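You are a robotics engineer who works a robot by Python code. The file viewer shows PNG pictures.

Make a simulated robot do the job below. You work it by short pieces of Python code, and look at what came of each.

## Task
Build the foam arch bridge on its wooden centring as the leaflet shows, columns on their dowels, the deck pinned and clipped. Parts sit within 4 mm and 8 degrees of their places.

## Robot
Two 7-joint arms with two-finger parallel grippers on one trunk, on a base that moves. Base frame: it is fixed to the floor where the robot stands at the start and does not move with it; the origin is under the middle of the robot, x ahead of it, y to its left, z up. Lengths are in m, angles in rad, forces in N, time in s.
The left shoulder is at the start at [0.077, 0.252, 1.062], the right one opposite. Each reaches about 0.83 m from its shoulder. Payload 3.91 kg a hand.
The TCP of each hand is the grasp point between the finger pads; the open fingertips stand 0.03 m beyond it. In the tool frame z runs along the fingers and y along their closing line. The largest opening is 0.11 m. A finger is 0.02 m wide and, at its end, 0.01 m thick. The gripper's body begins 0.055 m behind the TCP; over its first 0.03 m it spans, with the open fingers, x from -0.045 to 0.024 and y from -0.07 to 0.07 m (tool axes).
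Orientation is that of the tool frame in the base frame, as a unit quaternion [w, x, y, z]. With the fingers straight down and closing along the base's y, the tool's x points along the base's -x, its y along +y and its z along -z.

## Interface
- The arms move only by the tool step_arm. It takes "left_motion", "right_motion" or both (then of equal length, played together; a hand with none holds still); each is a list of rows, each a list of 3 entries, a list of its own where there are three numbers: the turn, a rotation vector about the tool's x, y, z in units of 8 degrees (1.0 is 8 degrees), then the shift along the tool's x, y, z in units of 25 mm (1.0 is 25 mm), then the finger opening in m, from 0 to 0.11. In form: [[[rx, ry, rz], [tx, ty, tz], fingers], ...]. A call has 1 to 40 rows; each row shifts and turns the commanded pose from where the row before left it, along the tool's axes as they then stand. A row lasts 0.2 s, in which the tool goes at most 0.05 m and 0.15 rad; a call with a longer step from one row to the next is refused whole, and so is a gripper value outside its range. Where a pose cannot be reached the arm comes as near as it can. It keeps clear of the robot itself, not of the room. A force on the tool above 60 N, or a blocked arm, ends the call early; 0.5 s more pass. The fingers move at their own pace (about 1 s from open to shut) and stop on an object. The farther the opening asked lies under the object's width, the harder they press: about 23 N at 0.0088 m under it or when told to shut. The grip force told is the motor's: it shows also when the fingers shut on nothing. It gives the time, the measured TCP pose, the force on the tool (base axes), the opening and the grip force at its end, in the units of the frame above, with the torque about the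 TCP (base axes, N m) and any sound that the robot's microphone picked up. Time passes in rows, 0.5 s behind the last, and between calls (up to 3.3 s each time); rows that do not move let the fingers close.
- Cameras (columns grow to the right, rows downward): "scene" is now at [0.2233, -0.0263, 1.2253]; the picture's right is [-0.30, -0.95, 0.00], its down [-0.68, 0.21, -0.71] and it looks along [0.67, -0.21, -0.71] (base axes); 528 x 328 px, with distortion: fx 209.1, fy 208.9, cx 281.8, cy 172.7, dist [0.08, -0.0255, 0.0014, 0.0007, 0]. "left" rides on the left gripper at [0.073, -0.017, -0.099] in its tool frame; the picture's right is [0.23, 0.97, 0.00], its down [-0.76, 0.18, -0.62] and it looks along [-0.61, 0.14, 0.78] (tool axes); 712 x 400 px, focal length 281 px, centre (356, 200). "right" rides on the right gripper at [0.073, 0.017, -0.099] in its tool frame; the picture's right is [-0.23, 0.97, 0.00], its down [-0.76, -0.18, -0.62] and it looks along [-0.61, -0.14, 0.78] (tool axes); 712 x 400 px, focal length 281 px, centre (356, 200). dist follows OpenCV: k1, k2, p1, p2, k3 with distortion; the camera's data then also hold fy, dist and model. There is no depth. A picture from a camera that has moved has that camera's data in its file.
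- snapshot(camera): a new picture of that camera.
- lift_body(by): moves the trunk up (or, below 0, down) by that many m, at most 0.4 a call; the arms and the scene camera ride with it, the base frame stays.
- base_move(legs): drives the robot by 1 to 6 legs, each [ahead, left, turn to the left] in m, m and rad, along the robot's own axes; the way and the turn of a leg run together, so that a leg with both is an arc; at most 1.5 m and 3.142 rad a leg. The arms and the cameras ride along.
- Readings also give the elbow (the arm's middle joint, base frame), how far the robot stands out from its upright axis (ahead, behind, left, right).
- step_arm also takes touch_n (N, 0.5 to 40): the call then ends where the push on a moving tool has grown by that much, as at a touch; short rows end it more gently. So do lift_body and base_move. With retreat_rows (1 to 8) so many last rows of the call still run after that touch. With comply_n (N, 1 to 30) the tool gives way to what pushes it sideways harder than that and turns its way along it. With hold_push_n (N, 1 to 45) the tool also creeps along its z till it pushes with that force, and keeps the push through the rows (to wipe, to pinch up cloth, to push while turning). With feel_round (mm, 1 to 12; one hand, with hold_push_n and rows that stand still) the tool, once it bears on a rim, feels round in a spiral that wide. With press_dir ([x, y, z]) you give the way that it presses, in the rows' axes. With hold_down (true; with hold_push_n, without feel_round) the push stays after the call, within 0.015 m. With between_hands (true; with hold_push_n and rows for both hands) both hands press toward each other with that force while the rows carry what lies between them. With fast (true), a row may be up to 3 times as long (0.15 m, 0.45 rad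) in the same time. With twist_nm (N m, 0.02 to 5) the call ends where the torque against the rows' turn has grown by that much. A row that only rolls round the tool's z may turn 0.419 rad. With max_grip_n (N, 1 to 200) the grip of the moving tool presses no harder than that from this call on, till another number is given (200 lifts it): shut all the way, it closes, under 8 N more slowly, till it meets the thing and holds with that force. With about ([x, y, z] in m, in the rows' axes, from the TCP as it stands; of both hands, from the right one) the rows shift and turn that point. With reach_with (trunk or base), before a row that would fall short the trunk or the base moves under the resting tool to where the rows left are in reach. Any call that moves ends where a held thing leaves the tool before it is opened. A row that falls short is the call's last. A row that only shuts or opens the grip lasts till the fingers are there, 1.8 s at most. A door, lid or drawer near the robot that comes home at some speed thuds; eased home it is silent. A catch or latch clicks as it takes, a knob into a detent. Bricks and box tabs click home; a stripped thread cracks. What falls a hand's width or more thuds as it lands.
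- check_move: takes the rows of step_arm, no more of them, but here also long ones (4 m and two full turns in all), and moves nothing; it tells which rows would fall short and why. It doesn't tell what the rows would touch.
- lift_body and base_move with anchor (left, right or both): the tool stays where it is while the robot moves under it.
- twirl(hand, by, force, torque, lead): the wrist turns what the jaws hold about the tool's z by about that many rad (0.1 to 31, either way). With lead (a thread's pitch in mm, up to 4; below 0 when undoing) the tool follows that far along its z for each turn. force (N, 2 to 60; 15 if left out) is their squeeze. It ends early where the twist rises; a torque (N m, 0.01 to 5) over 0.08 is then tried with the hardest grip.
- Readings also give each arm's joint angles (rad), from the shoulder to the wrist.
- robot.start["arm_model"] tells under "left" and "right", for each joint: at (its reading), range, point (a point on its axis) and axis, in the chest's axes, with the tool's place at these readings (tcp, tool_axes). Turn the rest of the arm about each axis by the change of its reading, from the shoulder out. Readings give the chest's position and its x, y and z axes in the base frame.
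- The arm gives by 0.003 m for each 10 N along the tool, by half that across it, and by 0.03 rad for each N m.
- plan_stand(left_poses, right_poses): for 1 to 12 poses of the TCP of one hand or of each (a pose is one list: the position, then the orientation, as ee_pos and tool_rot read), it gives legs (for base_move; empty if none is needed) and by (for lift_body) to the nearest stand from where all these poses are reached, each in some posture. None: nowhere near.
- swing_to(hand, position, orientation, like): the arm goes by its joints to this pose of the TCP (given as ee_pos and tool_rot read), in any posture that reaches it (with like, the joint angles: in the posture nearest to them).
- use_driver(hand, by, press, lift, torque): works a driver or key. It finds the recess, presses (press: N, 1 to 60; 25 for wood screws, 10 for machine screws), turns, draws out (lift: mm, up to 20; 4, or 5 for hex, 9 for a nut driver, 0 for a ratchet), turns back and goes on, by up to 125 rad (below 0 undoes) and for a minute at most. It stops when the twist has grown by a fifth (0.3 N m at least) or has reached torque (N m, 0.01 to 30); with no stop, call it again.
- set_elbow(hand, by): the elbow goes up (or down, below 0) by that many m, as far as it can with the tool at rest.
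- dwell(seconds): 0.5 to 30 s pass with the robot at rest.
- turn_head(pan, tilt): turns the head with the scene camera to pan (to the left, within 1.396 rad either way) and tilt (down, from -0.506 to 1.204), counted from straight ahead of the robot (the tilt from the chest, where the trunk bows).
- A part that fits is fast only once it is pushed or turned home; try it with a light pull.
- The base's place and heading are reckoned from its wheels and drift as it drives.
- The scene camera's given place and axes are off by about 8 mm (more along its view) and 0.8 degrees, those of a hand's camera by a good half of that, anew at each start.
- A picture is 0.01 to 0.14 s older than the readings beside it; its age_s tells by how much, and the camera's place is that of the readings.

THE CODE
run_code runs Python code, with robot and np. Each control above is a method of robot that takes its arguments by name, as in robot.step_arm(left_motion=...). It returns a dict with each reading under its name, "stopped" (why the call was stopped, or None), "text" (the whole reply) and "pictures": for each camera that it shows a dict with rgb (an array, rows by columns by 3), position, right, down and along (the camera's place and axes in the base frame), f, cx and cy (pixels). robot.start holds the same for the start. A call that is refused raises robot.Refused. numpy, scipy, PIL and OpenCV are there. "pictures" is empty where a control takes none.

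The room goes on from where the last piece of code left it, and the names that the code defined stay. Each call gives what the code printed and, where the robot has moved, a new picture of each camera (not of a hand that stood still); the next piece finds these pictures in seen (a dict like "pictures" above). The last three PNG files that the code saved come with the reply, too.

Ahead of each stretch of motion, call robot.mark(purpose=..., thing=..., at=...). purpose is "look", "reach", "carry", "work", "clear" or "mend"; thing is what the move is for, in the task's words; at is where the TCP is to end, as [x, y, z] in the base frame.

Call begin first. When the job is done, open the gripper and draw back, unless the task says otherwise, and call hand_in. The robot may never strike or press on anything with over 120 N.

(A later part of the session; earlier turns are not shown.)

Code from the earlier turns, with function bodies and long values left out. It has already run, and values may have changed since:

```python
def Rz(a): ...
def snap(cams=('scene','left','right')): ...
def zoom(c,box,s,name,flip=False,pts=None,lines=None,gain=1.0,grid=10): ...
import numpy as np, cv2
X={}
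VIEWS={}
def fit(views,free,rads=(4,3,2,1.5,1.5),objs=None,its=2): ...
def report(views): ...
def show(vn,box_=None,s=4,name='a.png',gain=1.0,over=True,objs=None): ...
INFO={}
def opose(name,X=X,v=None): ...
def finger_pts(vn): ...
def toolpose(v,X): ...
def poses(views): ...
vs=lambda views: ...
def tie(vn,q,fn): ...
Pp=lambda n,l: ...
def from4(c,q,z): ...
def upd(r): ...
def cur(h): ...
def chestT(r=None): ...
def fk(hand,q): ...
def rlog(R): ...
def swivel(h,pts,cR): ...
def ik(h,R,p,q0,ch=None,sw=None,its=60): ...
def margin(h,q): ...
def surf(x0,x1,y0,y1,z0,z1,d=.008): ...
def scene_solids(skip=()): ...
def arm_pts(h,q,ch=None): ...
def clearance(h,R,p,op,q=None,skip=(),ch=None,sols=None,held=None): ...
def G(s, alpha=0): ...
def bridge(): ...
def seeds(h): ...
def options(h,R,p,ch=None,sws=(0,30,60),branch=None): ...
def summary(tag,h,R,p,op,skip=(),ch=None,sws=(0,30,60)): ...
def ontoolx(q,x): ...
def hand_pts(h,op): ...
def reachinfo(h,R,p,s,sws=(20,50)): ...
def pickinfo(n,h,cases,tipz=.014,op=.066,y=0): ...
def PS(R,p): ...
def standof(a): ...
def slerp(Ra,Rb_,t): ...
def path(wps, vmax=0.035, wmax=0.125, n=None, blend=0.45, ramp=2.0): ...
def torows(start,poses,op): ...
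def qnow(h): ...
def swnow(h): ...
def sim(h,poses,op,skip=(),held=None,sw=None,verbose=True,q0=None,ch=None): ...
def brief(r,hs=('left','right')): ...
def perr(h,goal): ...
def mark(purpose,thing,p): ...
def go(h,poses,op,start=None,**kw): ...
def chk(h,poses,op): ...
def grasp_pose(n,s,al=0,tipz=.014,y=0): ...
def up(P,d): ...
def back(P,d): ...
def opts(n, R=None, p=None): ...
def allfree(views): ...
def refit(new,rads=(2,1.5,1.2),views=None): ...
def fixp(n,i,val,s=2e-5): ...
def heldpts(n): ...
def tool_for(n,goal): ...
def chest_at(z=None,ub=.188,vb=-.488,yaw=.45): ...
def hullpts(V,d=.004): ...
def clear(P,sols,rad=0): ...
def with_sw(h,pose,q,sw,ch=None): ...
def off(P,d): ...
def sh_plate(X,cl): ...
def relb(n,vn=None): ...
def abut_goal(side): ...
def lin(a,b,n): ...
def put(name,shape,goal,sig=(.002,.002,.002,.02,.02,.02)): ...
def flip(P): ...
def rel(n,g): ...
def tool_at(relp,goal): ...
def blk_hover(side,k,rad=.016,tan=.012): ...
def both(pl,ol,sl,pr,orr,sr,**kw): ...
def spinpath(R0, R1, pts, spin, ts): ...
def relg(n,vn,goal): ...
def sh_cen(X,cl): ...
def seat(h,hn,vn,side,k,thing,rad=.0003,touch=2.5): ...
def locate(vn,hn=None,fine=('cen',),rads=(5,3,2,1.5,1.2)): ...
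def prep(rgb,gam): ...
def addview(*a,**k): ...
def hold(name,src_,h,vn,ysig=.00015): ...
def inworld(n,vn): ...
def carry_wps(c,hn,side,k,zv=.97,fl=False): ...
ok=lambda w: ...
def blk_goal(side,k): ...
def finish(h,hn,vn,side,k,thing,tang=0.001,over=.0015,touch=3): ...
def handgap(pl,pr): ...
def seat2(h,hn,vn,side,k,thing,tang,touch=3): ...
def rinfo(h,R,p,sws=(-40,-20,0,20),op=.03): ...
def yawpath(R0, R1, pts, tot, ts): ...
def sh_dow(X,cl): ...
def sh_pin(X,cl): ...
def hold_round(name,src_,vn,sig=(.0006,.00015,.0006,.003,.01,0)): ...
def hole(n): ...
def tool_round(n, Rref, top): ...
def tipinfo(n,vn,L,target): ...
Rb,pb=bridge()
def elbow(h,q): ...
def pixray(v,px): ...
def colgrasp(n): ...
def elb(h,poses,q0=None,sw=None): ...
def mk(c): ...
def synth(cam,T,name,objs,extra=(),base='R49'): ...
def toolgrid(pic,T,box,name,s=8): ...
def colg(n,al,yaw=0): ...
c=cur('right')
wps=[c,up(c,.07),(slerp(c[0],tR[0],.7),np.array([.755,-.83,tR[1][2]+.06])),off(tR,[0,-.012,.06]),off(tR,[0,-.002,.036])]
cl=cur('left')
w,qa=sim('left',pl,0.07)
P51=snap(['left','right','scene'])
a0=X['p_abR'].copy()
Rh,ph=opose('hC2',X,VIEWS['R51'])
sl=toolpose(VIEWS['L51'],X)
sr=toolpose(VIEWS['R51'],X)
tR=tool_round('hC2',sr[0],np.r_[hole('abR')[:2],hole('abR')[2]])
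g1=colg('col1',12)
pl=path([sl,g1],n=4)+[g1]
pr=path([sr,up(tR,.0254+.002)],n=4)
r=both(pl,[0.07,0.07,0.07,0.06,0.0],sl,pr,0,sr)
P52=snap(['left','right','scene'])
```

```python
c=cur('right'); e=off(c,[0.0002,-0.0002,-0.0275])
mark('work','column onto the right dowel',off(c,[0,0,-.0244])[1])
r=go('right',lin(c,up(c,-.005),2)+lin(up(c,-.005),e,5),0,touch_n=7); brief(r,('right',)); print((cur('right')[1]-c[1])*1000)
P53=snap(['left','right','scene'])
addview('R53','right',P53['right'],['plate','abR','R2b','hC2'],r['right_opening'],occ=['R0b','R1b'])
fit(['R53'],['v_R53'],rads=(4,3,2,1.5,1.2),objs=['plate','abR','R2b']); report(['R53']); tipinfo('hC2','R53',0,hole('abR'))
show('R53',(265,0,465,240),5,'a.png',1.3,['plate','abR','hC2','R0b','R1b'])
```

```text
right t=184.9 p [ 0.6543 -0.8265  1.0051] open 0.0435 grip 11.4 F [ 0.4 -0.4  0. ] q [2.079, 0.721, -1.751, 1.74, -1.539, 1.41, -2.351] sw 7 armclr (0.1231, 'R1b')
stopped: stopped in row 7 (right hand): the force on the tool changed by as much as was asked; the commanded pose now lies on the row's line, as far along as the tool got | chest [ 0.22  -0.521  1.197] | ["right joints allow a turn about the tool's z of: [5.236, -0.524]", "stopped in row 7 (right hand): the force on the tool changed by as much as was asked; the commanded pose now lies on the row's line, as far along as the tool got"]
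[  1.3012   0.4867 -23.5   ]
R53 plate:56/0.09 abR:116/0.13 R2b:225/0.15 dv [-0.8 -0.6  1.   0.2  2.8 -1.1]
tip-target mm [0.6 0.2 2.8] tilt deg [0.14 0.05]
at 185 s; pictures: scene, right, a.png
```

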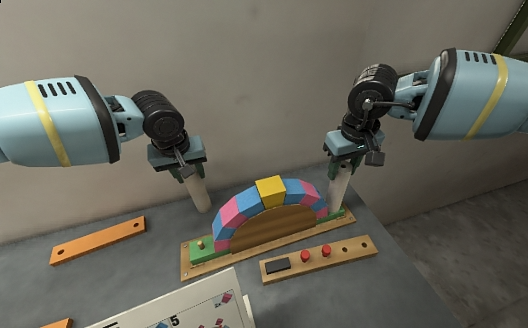

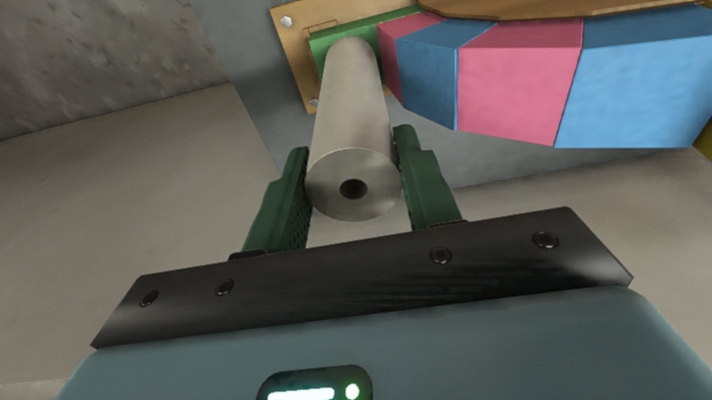

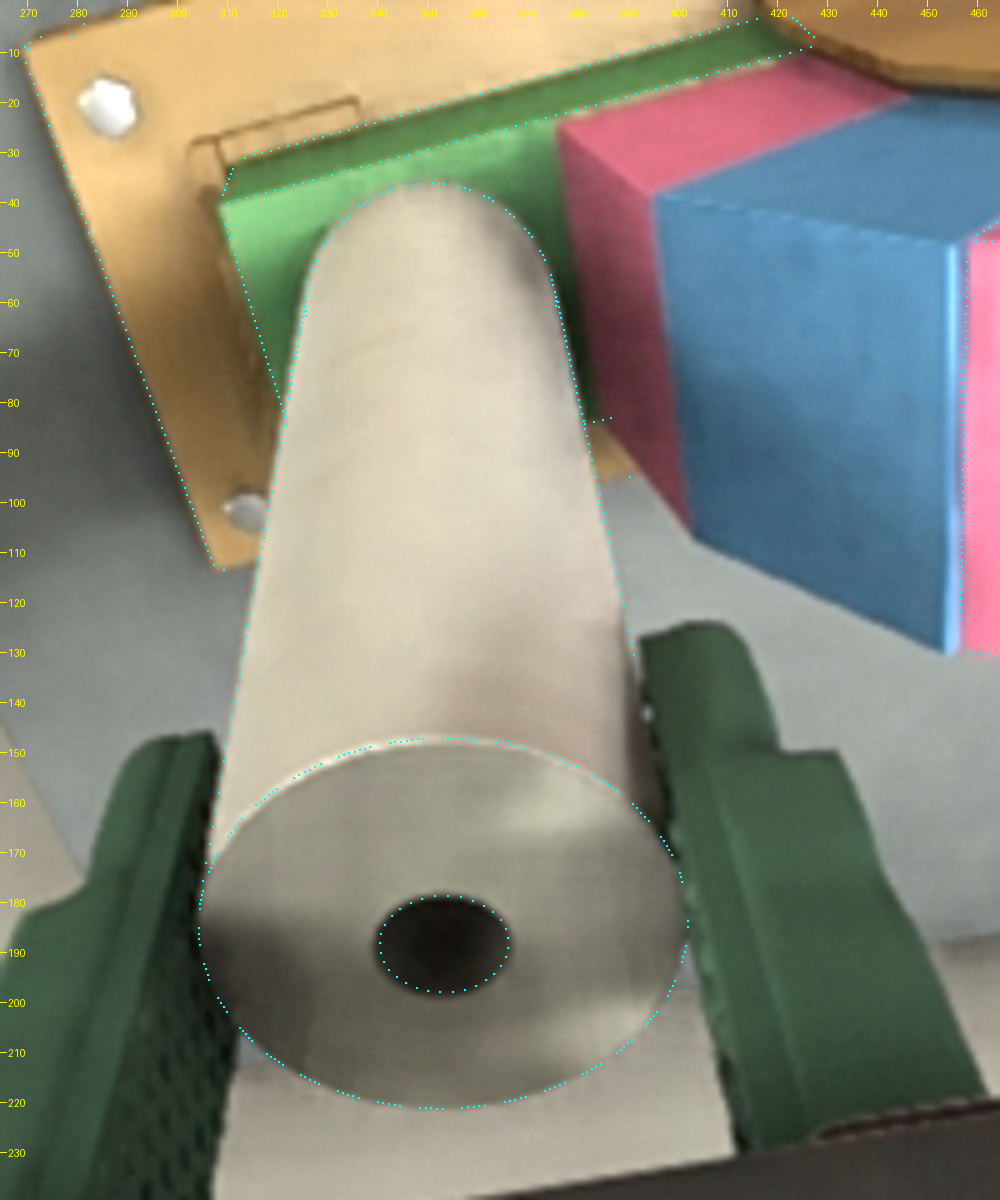

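```python
c=cur('right'); e=up(c,-.0035)
mark('work','column onto the right dowel',e[1])
r=go('right',lin(c,e,2)+[e,e],0); brief(r,('right',)); print((cur('right')[1]-c[1])*1000)
P54=snap(['left','right','scene'])
addview('R54','right',P54['right'],['plate','abR','R2b','hC2'],r['right_opening'],occ=['R0b','R1b'])
fit(['R54'],['v_R54'],rads=(4,3,2,1.5,1.2),objs=['plate','abR','R2b']); report(['R54']); tipinfo('hC2','R54',0,hole('abR'))
fit(['R54'],['p_hC2'],rads=(2,1.5,1.2),objs=['hC2']); print(X['p_hC2']); tipinfo('hC2','R54',0,hole('abR'))
show('R54',(265,0,465,240),5,'a.png',1.3,['plate','abR','hC2','R0b','R1b'])
zoom(P54['scene'],(300,150,380,240),12,'b.png',1.3)
```

```text
right t=185.7 p [ 0.6539 -0.8256  1.0051] open 0.0435 grip 11.7 F [ 0.9 -0.9  8.1] q [2.077, 0.721, -1.751, 1.744, -1.545, 1.408, -2.347] sw 7 armclr (0.1219, 'R1b')
stopped: None | chest [ 0.219 -0.521  1.197] | ["right joints allow a turn about the tool's z of: [5.236, -0.524]"]
[-0.3404  0.9717  0.    ]
R54 plate:54/0.10 abR:116/0.15 R2b:223/0.14 dv [-0.9 -0.5  0.5  1.3  2.7 -1.2]
tip-target mm [0.6 0.3 2.6] tilt deg [-0.01  0.15]
[ 0.0133 -0.0001  0.1627  0.0007  0.0058  0.    ]
tip-target mm [ 0.3 -0.   2.5] tilt deg [0.17 0.2 ]
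at 186 s; pictures: scene, a.png, b.png
```

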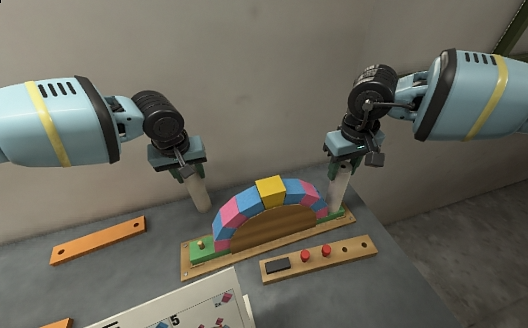

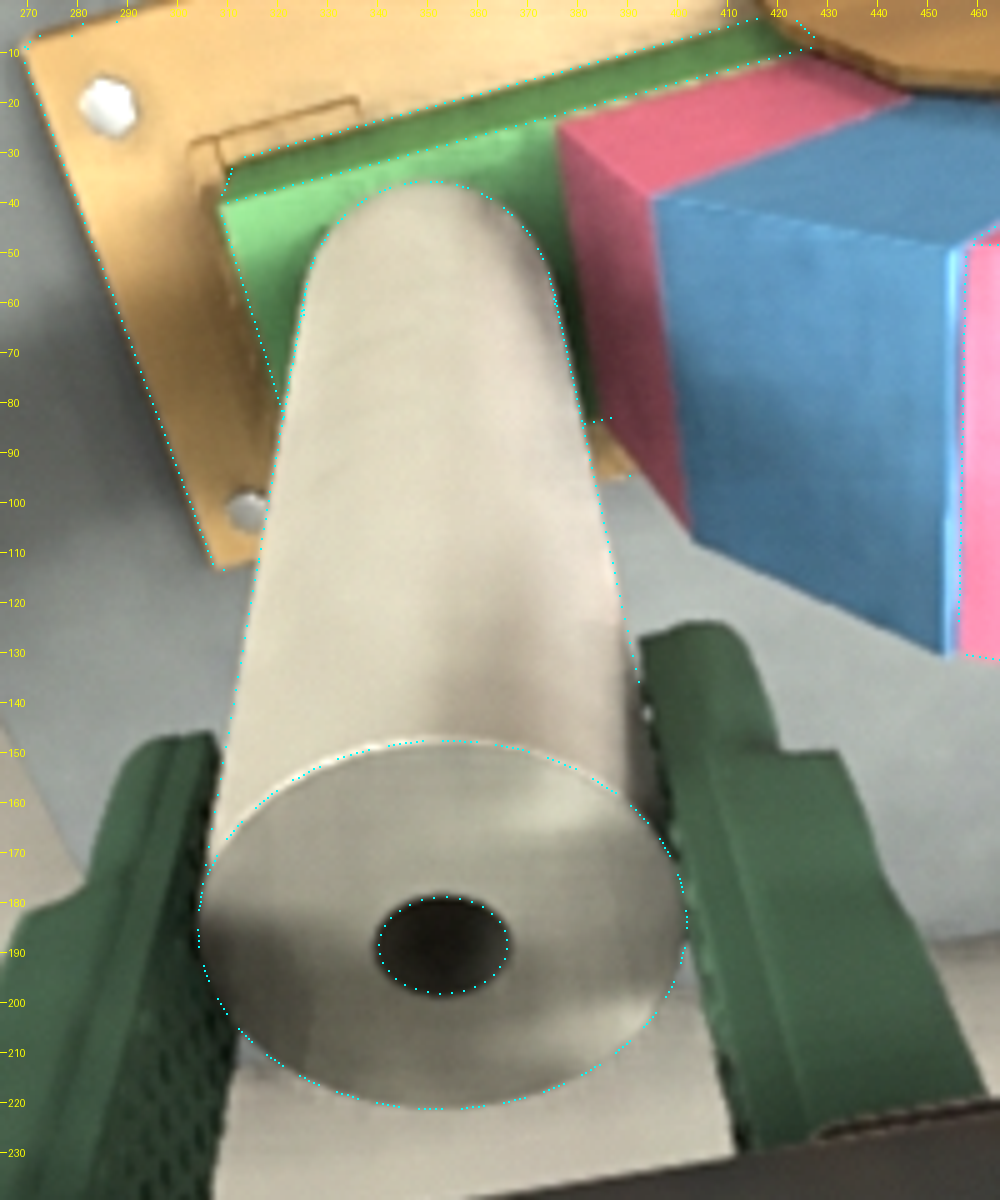

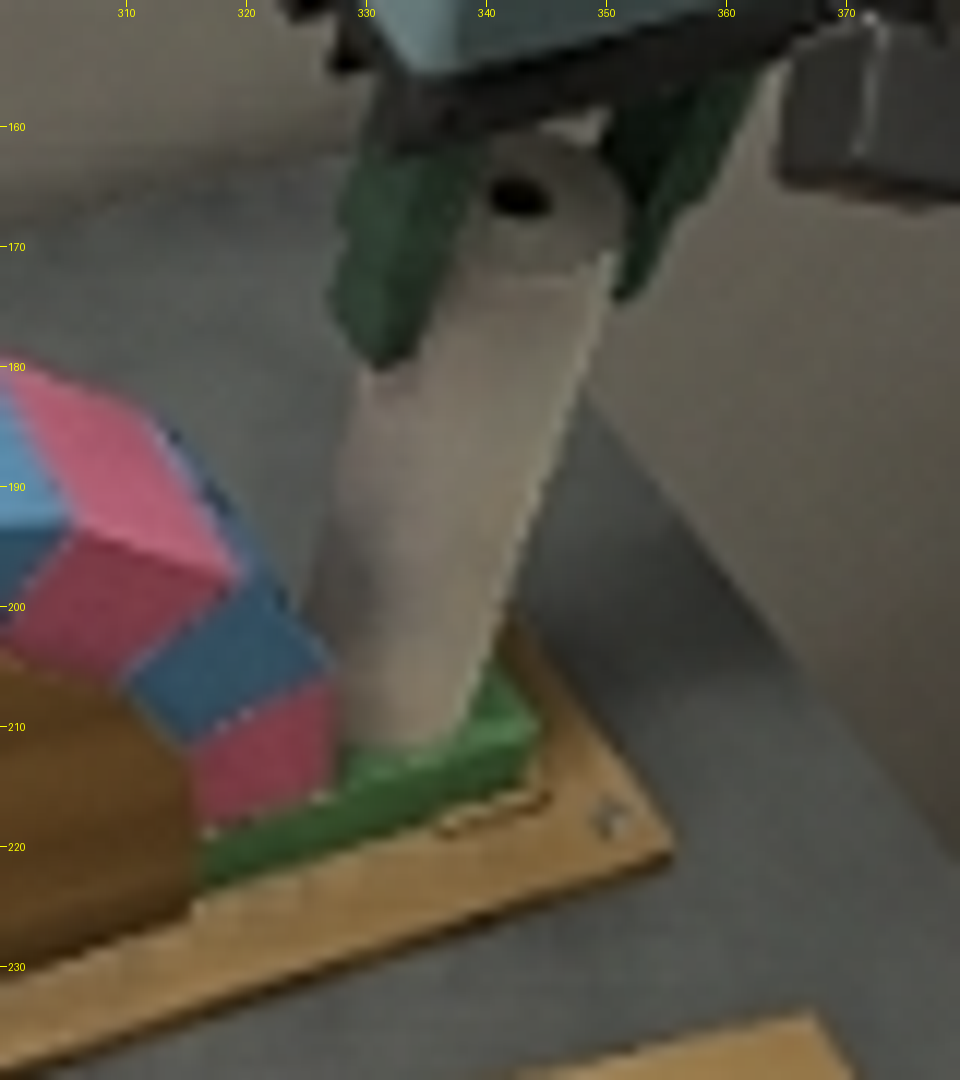

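```python
def avgsnap(cam,n=8):
    ps=[snap([cam])[cam] for i in range(n)]; p=dict(ps[0]); p['rgb']=np.clip(np.mean([a['rgb'].astype(float) for a in ps],0)+.5,0,255).astype('uint8'); return p
SA=avgsnap('scene')
Rh,ph=opose('hC2',X,VIEWS['R54']); put('tmpC','col',(Rh,ph),sig=(.0003,.0003,.004,.002,.002,0)); INFO['tmpC']['gone']=False
addview('S54','scene',SA,['plate','rack','keyb','abL','abR','L2b','L3b','R2b','R3b','plank2','tmpC'],None,occ=['R0b','R1b','cen','L0b','L1b'])
fit(['S54'],['v_S54'],rads=(3,2,1.5,1.2),objs=['plate','rack','keyb','abL','abR','L2b','L3b','R2b','R3b','plank2']); report(['S54'])
show('S54',(310,155,360,225),16,'a.png',1.5,VIEWS['S54']['objs'])
zoom(SA,(310,155,360,225),16,'b.png',1.5)
print(ph, X['zt'], X['plate'], opose('plate')[1], opose('keyb')[1], X['key'])
```

```text
S54 plate:155/0.16 rack:165/0.14 keyb:50/0.19 abL:59/0.12 abR:28/0.18 L2b:40/0.14 L3b:50/0.19 R2b:27/0.15 R3b:30/0.12 plank2:158/0.09 dv [-0.3 -0.4 -0.6  1.2 -0.8 -0.8]
[ 0.6545 -0.8263  0.8425] [0.7992] [0.0499 0.2451 0.0109 0.038  0.237  0.004 ] [ 0.6544 -0.6421  0.7992] [ 0.6549 -0.6432  0.9542] [0.0199 0.0289 0.0501 0.025 ]
at 186 s; pictures: a.png, b.png
```

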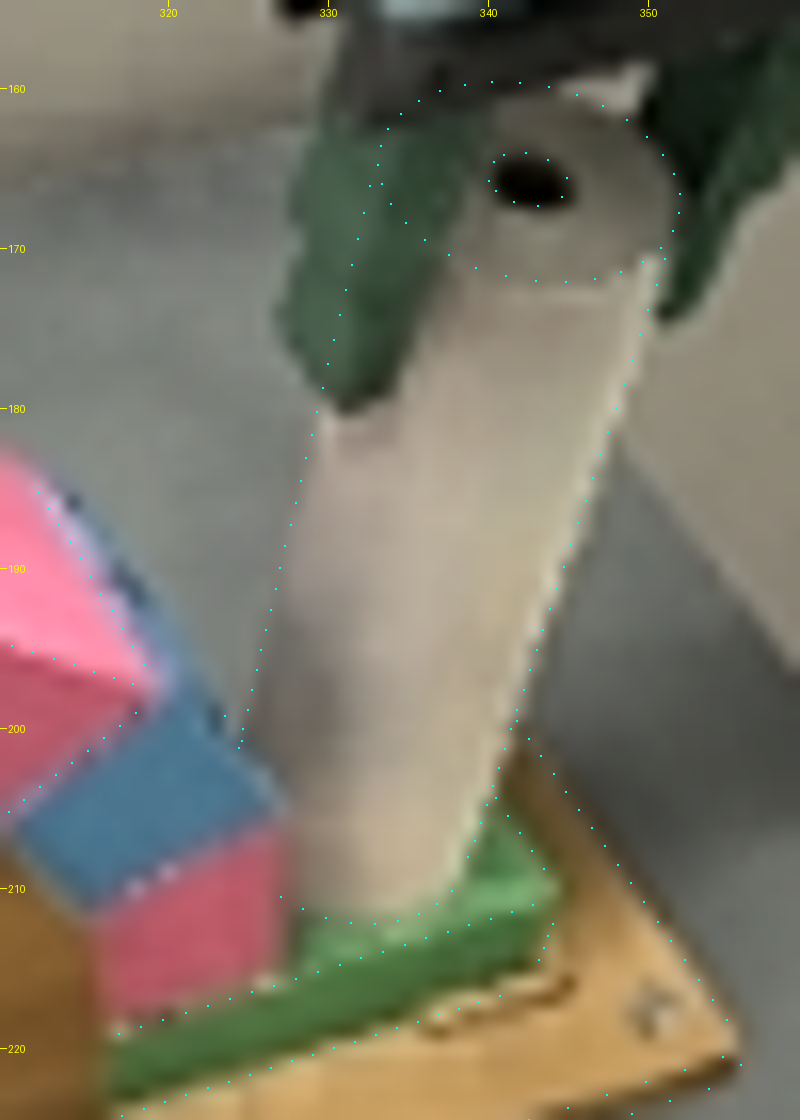

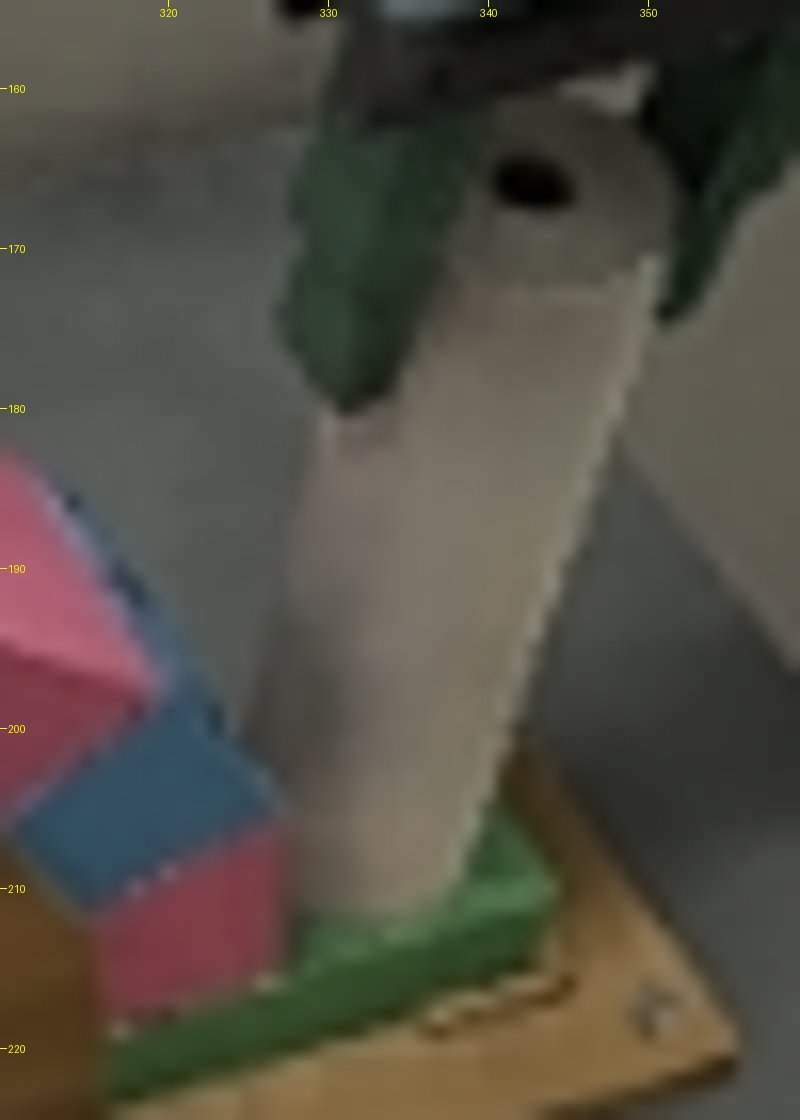

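```python
INFO['tmpC']['gone']=True
c=cur('right'); e=up(c,-.0045)
mark('work','column onto the right dowel',c[1])
r=go('right',lin(c,e,2)+[e,e],0,max_grip_n=20); brief(r,('right',)); print((cur('right')[1]-c[1])*1000)
P55=snap(['right','scene'])
addview('R55','right',P55['right'],['plate','abR','R2b','hC2'],r['right_opening'],occ=['R0b','R1b'])
fit(['R55'],['v_R55'],rads=(4,3,2,1.5,1.2),objs=['plate','abR','R2b']); report(['R55']); tipinfo('hC2','R55',0,hole('abR'))
fit(['R55'],['p_hC2'],rads=(2,1.5,1.2),objs=['hC2']); print(X['p_hC2']); tipinfo('hC2','R55',0,hole('abR'))
show('R55',(265,0,465,240),5,'a.png',1.3,['plate','abR','hC2','R0b','R1b'])
```

```text
right t=186.6 p [ 0.6539 -0.8251  1.0051] open 0.0431 grip 18.2 F [-0.7 -1.1 16. ] q [2.075, 0.721, -1.749, 1.745, -1.55, 1.407, -2.344] sw 7 armclr (0.1212, 'R1b')
stopped: None | chest [ 0.219 -0.52   1.198] | ["right joints allow a turn about the tool's z of: [5.236, -0.524]"]
[-0.0139  0.5097  0.    ]
R55 plate:53/0.12 abR:117/0.12 R2b:223/0.17 dv [-0.6 -0.4  0.5  1.1  2.  -0.8]
tip-target mm [1.  0.3 2.5] tilt deg [-0.08  0.24]
[ 0.0139 -0.0003  0.1626  0.0017  0.0095  0.    ]
tip-target mm [0.4 0.1 2.6] tilt deg [0.13 0.3 ]
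at 187 s; pictures: scene, a.png
```

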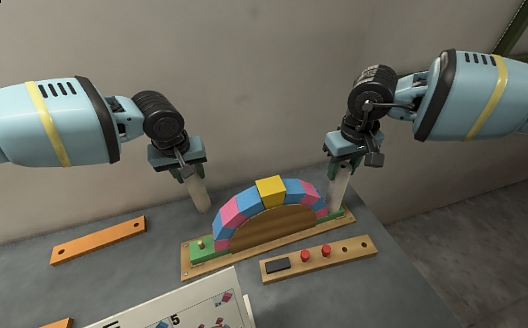

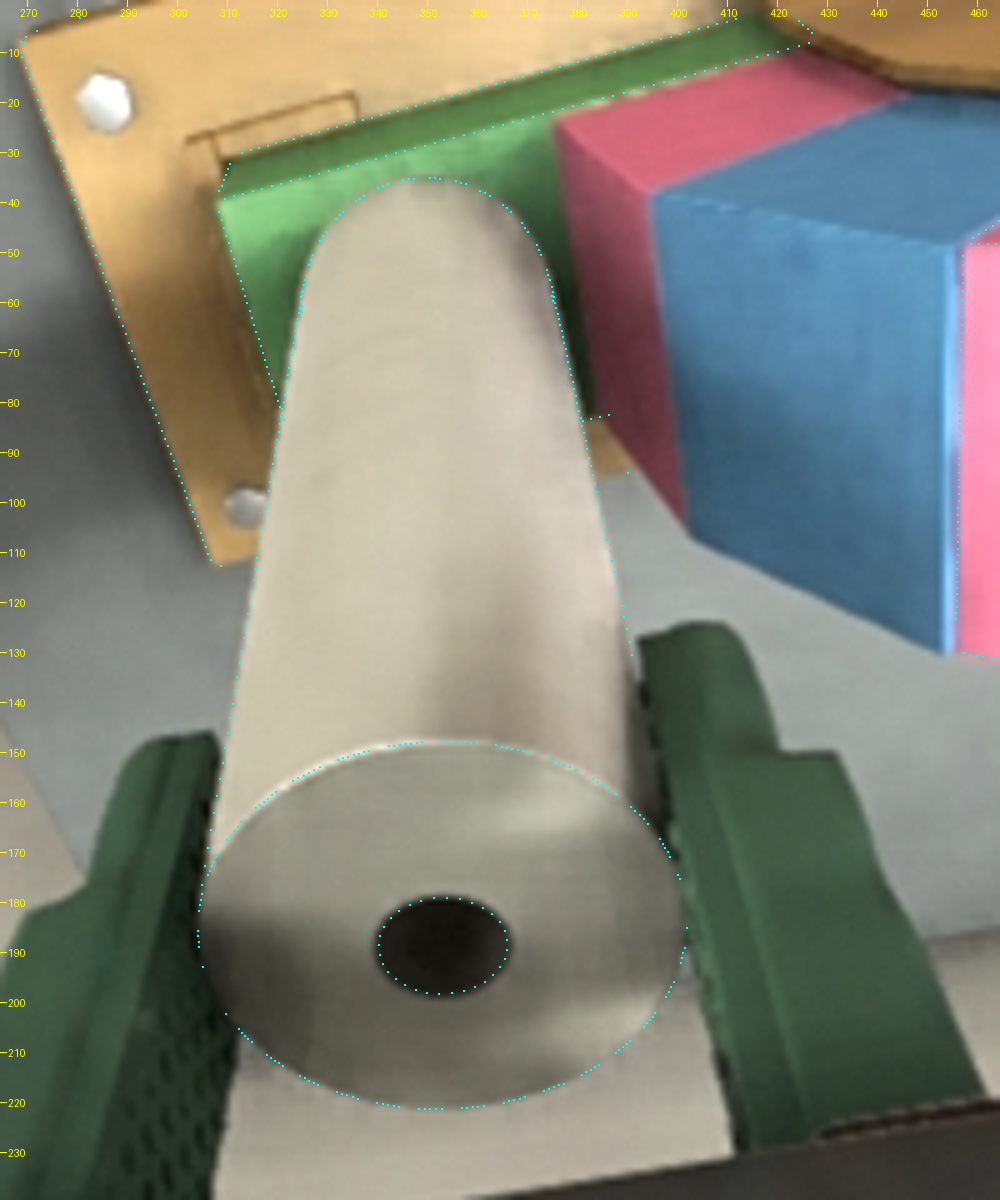

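```python
Rh,ph=opose('hC2',X,VIEWS['R55']); put('colR','col',(np.eye(3),ph-[0,0,.001]),sig=(.001,.001,.0015,.006,.006,0)); INFO['dowR']['gone']=True
PL=snap(['left'])
addview('L55','left',PL['left'],['plank2'],0.0436)
fit(['L55'],['v_L55'],rads=(4,3,2,1.5,1.2)); report(['L55'])
hold_round('hC1','col1','L55',sig=(.0015,.0008,.001,.006,.012,0)); print(X['p_hC1'])
VIEWS['L55']['objs'].append('hC1')
fit(['L55'],['p_hC1'],rads=(4,3,2,1.5,1.2),objs=['hC1']); report(['L55']); print(X['p_hC1']); print(opose('hC1',X,VIEWS['L55']))
show('L55',(260,0,460,240),5,'a.png',1.4,VIEWS['L55']['objs'])
cl=cur('left'); c=cur('right')
tL=tool_round('hC1',Rb@Rz(np.pi/2)@G(1,12),hole('abL')+[0,0,.001])
pl=path([cl,off(cl,[-.01,0,.07]),off(tL,[.05,.014,.065]),off(tL,[0,.01,.06]),off(tL,[0,.002,.036])],vmax=.03)
w,q=sim('left',pl[1:],0.044,held=heldpts('hC1'))
Rp=Rb@Rz(np.pi/2)@G(1,0); gp=(Rp,opose('pin2')[1]+[0,0,.017])
pr=path([c,off(c,[-.07,0,.02]),off(gp,[0,-.015,.09]),up(gp,.035)],vmax=.03,n=len(pl))
w,q=sim('right',pr,0.066); w,q=sim('right',lin(pr[-1],gp,2),0.045,q0=q)
print(len(pl),handgap(pl,pr))
```

```text
L55 plank2:207/0.10 dv [-1.2  0.4  0.6 -1.5  0.8 -0.3]
[0.0319 0.     0.1577 0.     0.     0.    ]
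L55 plank2:207/0.10 hC1:263/0.17 dv [-1.2  0.4  0.6 -1.5  0.8 -0.3]
[ 0.0329  0.0003  0.1575 -0.0019  0.0033  0.    ]
(array([[ 0.0014, -1.    ,  0.0033],
       [ 1.    ,  0.0014,  0.001 ],
       [-0.001 ,  0.0033,  1.    ]]), array([ 0.8114, -0.4652,  0.7992]))
left 10 rows sw None fing 45 wall@0 body 29 wall@0 cam 68 leaf@9 held 15 L0b@9 arm 41 wall@0 | ikerr 0.0001 end q [ 2.31  0.68 -1.89  2.12  1.56 -1.36  1.64] swivel 16 minmargin j4 0.39
right 11 rows sw None fing 9 colR@0 body 38 R2b@6 cam 81 colR@0 arm 34 keyb@10 | ikerr 0.0001 end q [ 1.93  0.68 -1.86  2.1  -1.73  1.32 -1.92] swivel 9 minmargin j4 0.38
right 2 rows sw None fing 8 pin1@1 body 40 cen@0 cam 105 pin1@1 arm 29 R2b@1 | ikerr 0.0000 end q [ 1.87  0.67 -1.9   2.07 -1.8   1.27 -1.92] swivel 9 minmargin j4 0.43
11 0.18766225111397475
at 187 s; pictures: a.png
```

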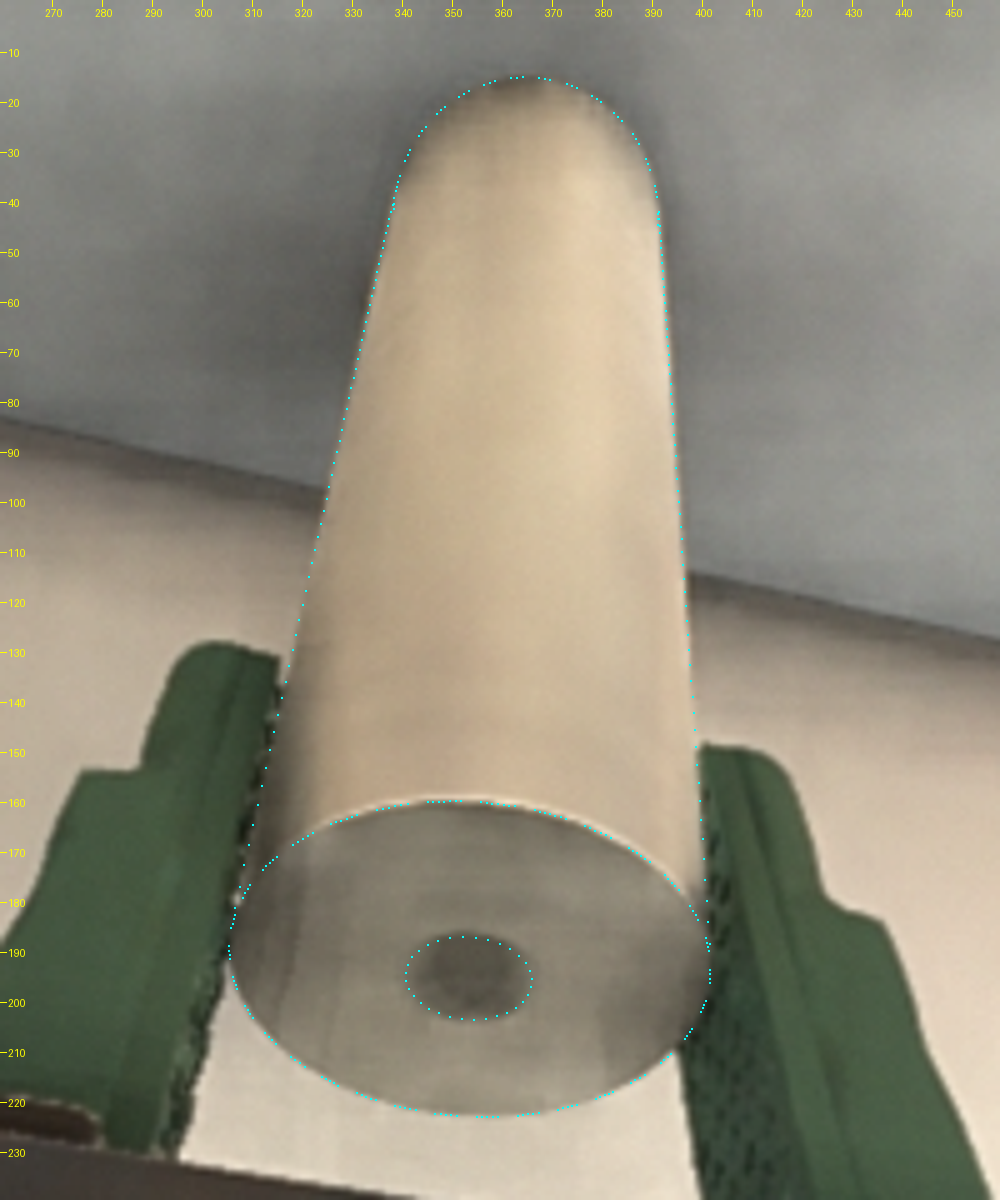

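```python
c=cur('right')
mark('clear','right column',off(c,[-.07,0,.02])[1])
r=go('right',[up(c,.006),up(c,.006)],[0,0.07]); brief(r,('right',))
c=cur('right'); cl=cur('left')
pr=path([c,off(c,[-.07,0,.02]),off(gp,[0,-.015,.09]),up(gp,.035)],vmax=.03,n=len(pl))
mark('carry','column onto the left dowel',tL[1])
r=both(pl,0,cl,pr,[0.07]*5+[0.04]*(len(pr)-5),c); brief(r); perr('left',pl[-1]); perr('right',pr[-1])
P56=snap(['left','right','scene'])
addview('L56','left',P56['left'],['plate','abL','L0b','L1b','L2b','hC1'],r['left_opening'])
fit(['L56'],['v_L56'],rads=(5,3,2,1.5,1.2),objs=['plate','abL','L1b','L2b']); fit(['L56'],['v_L56','p_hC1'],rads=(1.5,1.2)); report(['L56']); print(X['p_hC1'])
tipinfo('hC1','L56',0,opose('dowL')[1])
show('L56',(180,0,460,240),4,'a.png',1.3,VIEWS['L56']['objs'])
addview('R56','right',P56['right'],['rack','plate','pin2','pin1','clip','abR'],r['right_opening'])
fit(['R56'],['v_R56'],rads=(5,3,2,1.5,1.2),objs=['rack','plate','pin2','pin1']); report(['R56'])
show('R56',(100,0,712,300),2,'b.png',1.2,VIEWS['R56']['objs'])
```

```text
right t=187.4 p [ 0.6538 -0.826   1.0035] open 0.0701 grip 0.0 F [ 0.8 -0.   0.3] q [2.073, 0.723, -1.749, 1.749, -1.545, 1.408, -2.344] sw 7 armclr (0.1195, 'R1b')
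stopped: None | chest [ 0.22  -0.52   1.196] | ["right joints allow a turn about the tool's z of: [5.236, -0.524]"]
left t=189.9 p [ 0.6534 -0.4546  1.0383] open 0.0435 grip 11.1 F [ 0.   0.1 -0.6] q [2.3, 0.684, -1.874, 2.115, 1.564, -1.377, 1.628] sw 15 armclr (0.1142, 'leaf')
right t=189.9 p [ 0.5392 -0.7465  0.9117] open 0.0398 grip 0.0 F [-0.1  0.4  0.4] q [1.941, 0.688, -1.862, 2.114, -1.724, 1.323, -1.916] sw 9 armclr (0.0369, 'keyb')
stopped: None | chest [ 0.22  -0.519  1.197] | ["left joints allow a turn about the tool's z of: [4.538, -1.396]", "right joints allow a turn about the tool's z of: [4.887, -1.047]"]
left err mm [0.4 0.4 0.4] deg [ 0.12  0.32 -0.12]
right err mm [-0.7 -1.2  1.7] deg [-0.02 -0.23 -0.06]
L56 plate:39/0.15 abL:31/0.33 L1b:110/0.37 L2b:162/0.17 L0b:46/0.35 hC1:265/0.17 dv [-1.6  0.8  0.2 -0.6  0.3  0.9]
[ 0.0331  0.0004  0.1575 -0.0021  0.0055  0.    ]
tip-target mm [-2.1  1.6 11.2] tilt deg [0.57 0.01]
R56 rack:245/0.10 plate:76/0.15 pin2:55/0.26 pin1:51/0.30 dv [ 0.3 -1.1 -0.1  1.1  2.4 -2.2]
at 190 s; pictures: scene, right, left, a.png, b.png
```

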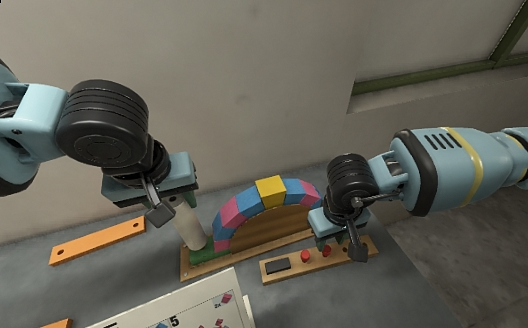

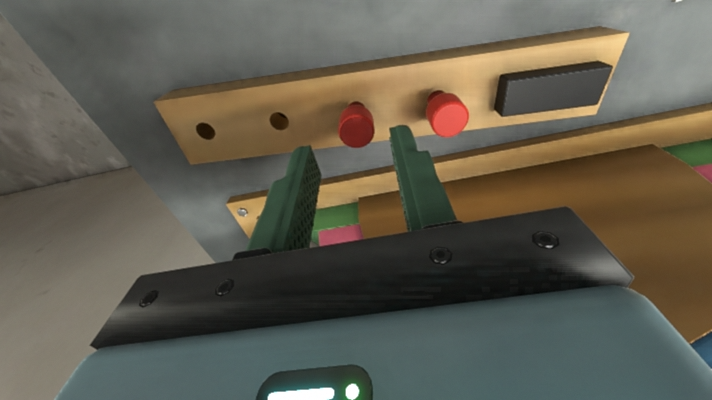

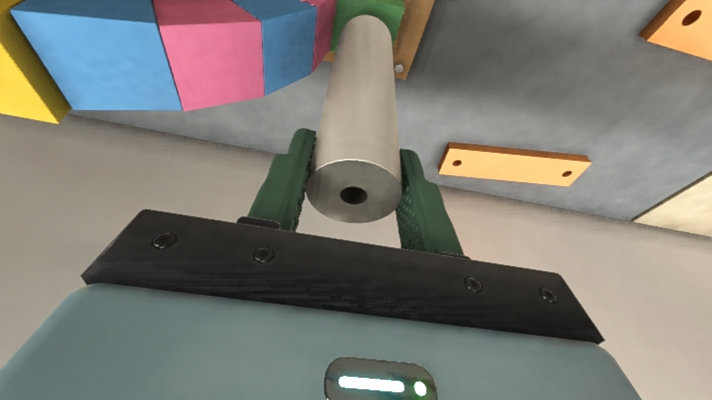

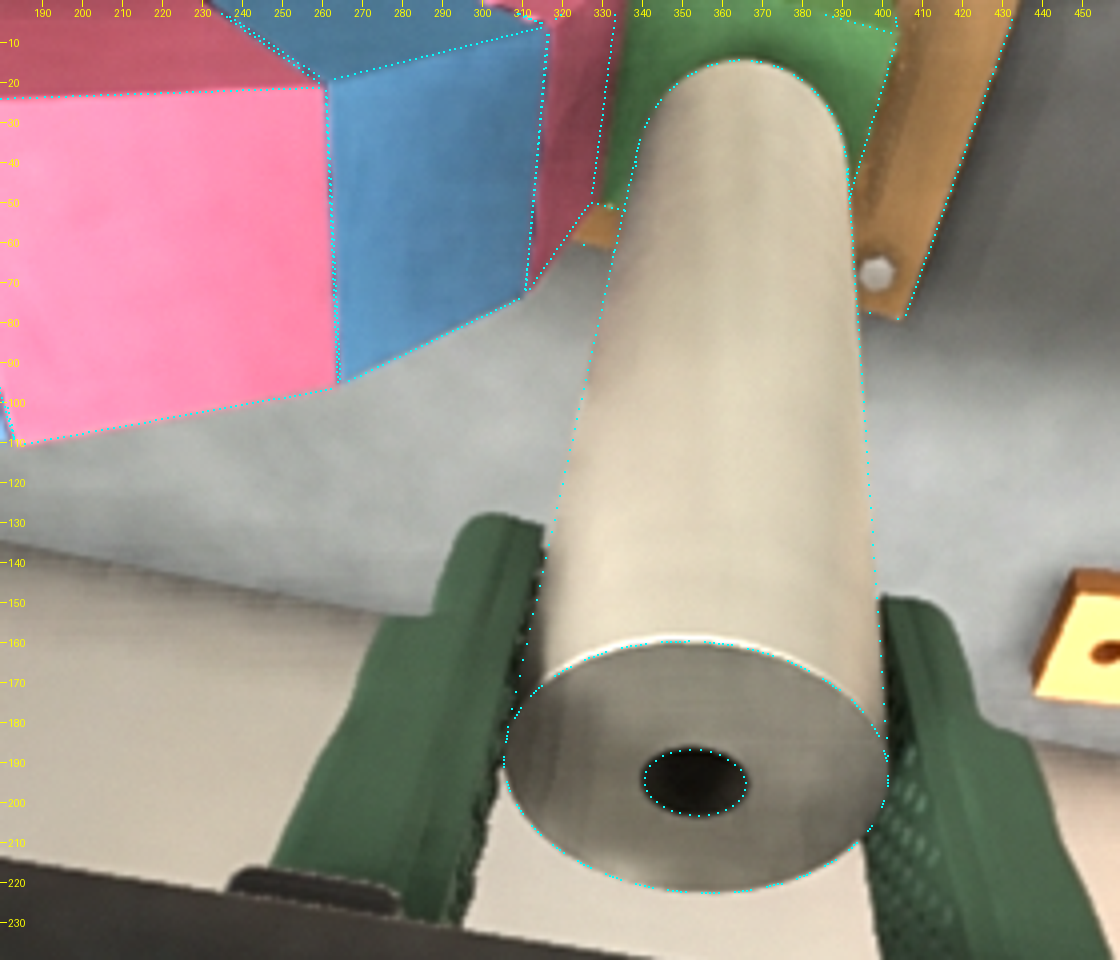

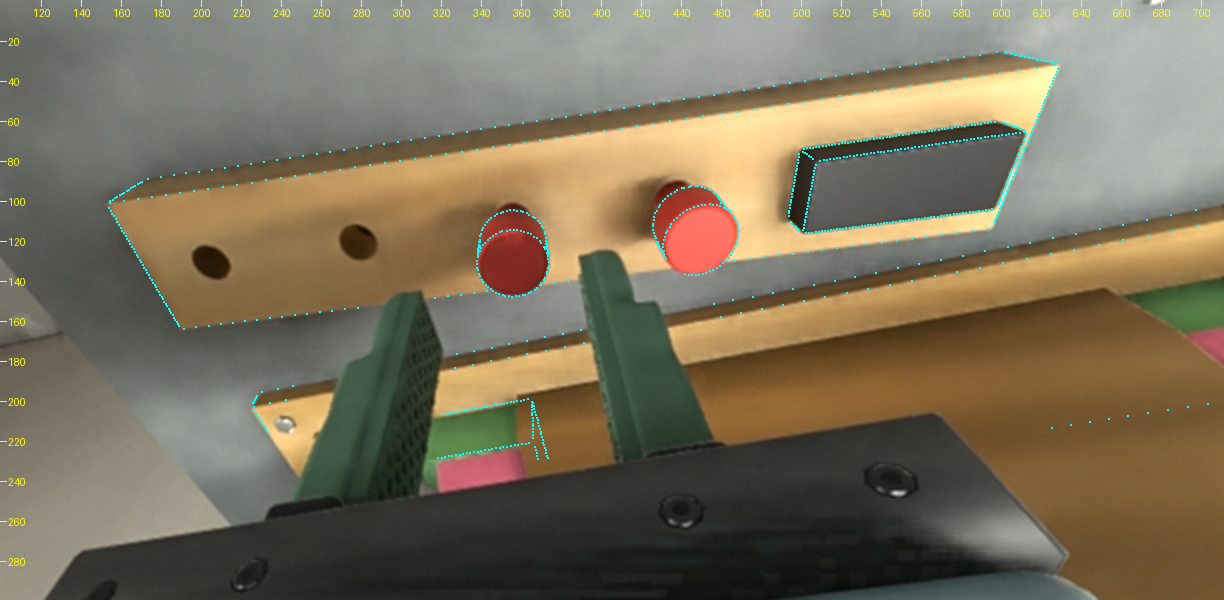

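```python
sl=toolpose(VIEWS['L56'],X); sr=toolpose(VIEWS['R56'],X)
tL=tool_round('hC1',sl[0],hole('abL')+[0,0,.001])
pl=path([sl,up(tL,.0244+.0035)],n=4); pr=path([sr,gp],n=4)+[gp]
mark('carry','column onto the left dowel',tL[1])
r=both(pl,0,sl,pr,[0.04]*4+[0.0],sr); brief(r); perr('right',gp)
P57=snap(['left','right','scene'])
addview('L57','left',P57['left'],['plate','abL','L1b','L2b','L3b','plank2','hC1'],r['left_opening'],occ=['L0b'])
fit(['L57'],['v_L57'],rads=(4,3,2,1.5,1.2),objs=['plate','abL','L2b','L3b','plank2']); report(['L57'])
tipinfo('hC1','L57',0,opose('dowL')[1])
show('L57',(280,0,460,130),7,'a.png',1.3,VIEWS['L57']['objs'])
addview('R57','right',P57['right'],['rack','plate','pin1','clip'],r['right_opening'])
fit(['R57'],['v_R57'],rads=(5,3,2,1.5,1.2),objs=['rack','plate','pin1']); report(['R57'])
hold_round('hP2','pin2','R57'); VIEWS['R57']['objs'].append('hP2'); print(X['p_hP2'])
fit(['R57'],['p_hP2'],rads=(2,1.5,1.2),objs=['hP2']); report(['R57']); print(X['p_hP2'])
show('R57',(260,60,500,240),5,'b.png',1.2,VIEWS['R57']['objs'])
```

```text
left t=192.1 p [ 0.6551 -0.4559  1.0304] open 0.0435 grip 11.1 F [-0.1  0.  -0.9] q [2.299, 0.675, -1.908, 2.117, 1.539, -1.346, 1.641] sw 16 armclr (0.1156, 'leaf')
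right t=192.1 p [ 0.5393 -0.7426  0.873 ] open 0.0207 grip 18.1 F [-0.3 -0.6 -0.1] q [1.861, 0.661, -1.901, 2.072, -1.812, 1.272, -1.906] sw 9 armclr (0.0306, 'R2b')
stopped: None | chest [ 0.22  -0.52   1.198] | ["left joints allow a turn about the tool's z of: [4.538, -1.222]", "right joints allow a turn about the tool's z of: [5.061, -1.047]"]
right err mm [-0.6  2.7 -2. ] deg [-0.01 -0.11 -0.06]
L57 plate:38/0.10 abL:31/0.21 L2b:169/0.26 L3b:204/0.25 plank2:230/0.15 dv [-0.4  0.   0.4 -2.2 -0.9 -0.2]
tip-target mm [ 1.1 -0.   3. ] tilt deg [-0.15  0.07]
R57 rack:237/0.10 plate:75/0.18 pin1:64/0.31 dv [-0.3 -2.3 -0.1  0.2  1.7 -2. ]
[-0.0012  0.      0.016   0.      0.      0.    ]
R57 rack:237/0.10 plate:75/0.18 pin1:64/0.31 hP2:42/0.24 dv [-0.3 -2.3 -0.1  0.2  1.7 -2. ]
[-0.001  -0.      0.0162  0.0001  0.0009  0.    ]
at 192 s; pictures: scene, right, left, a.png, b.png
```

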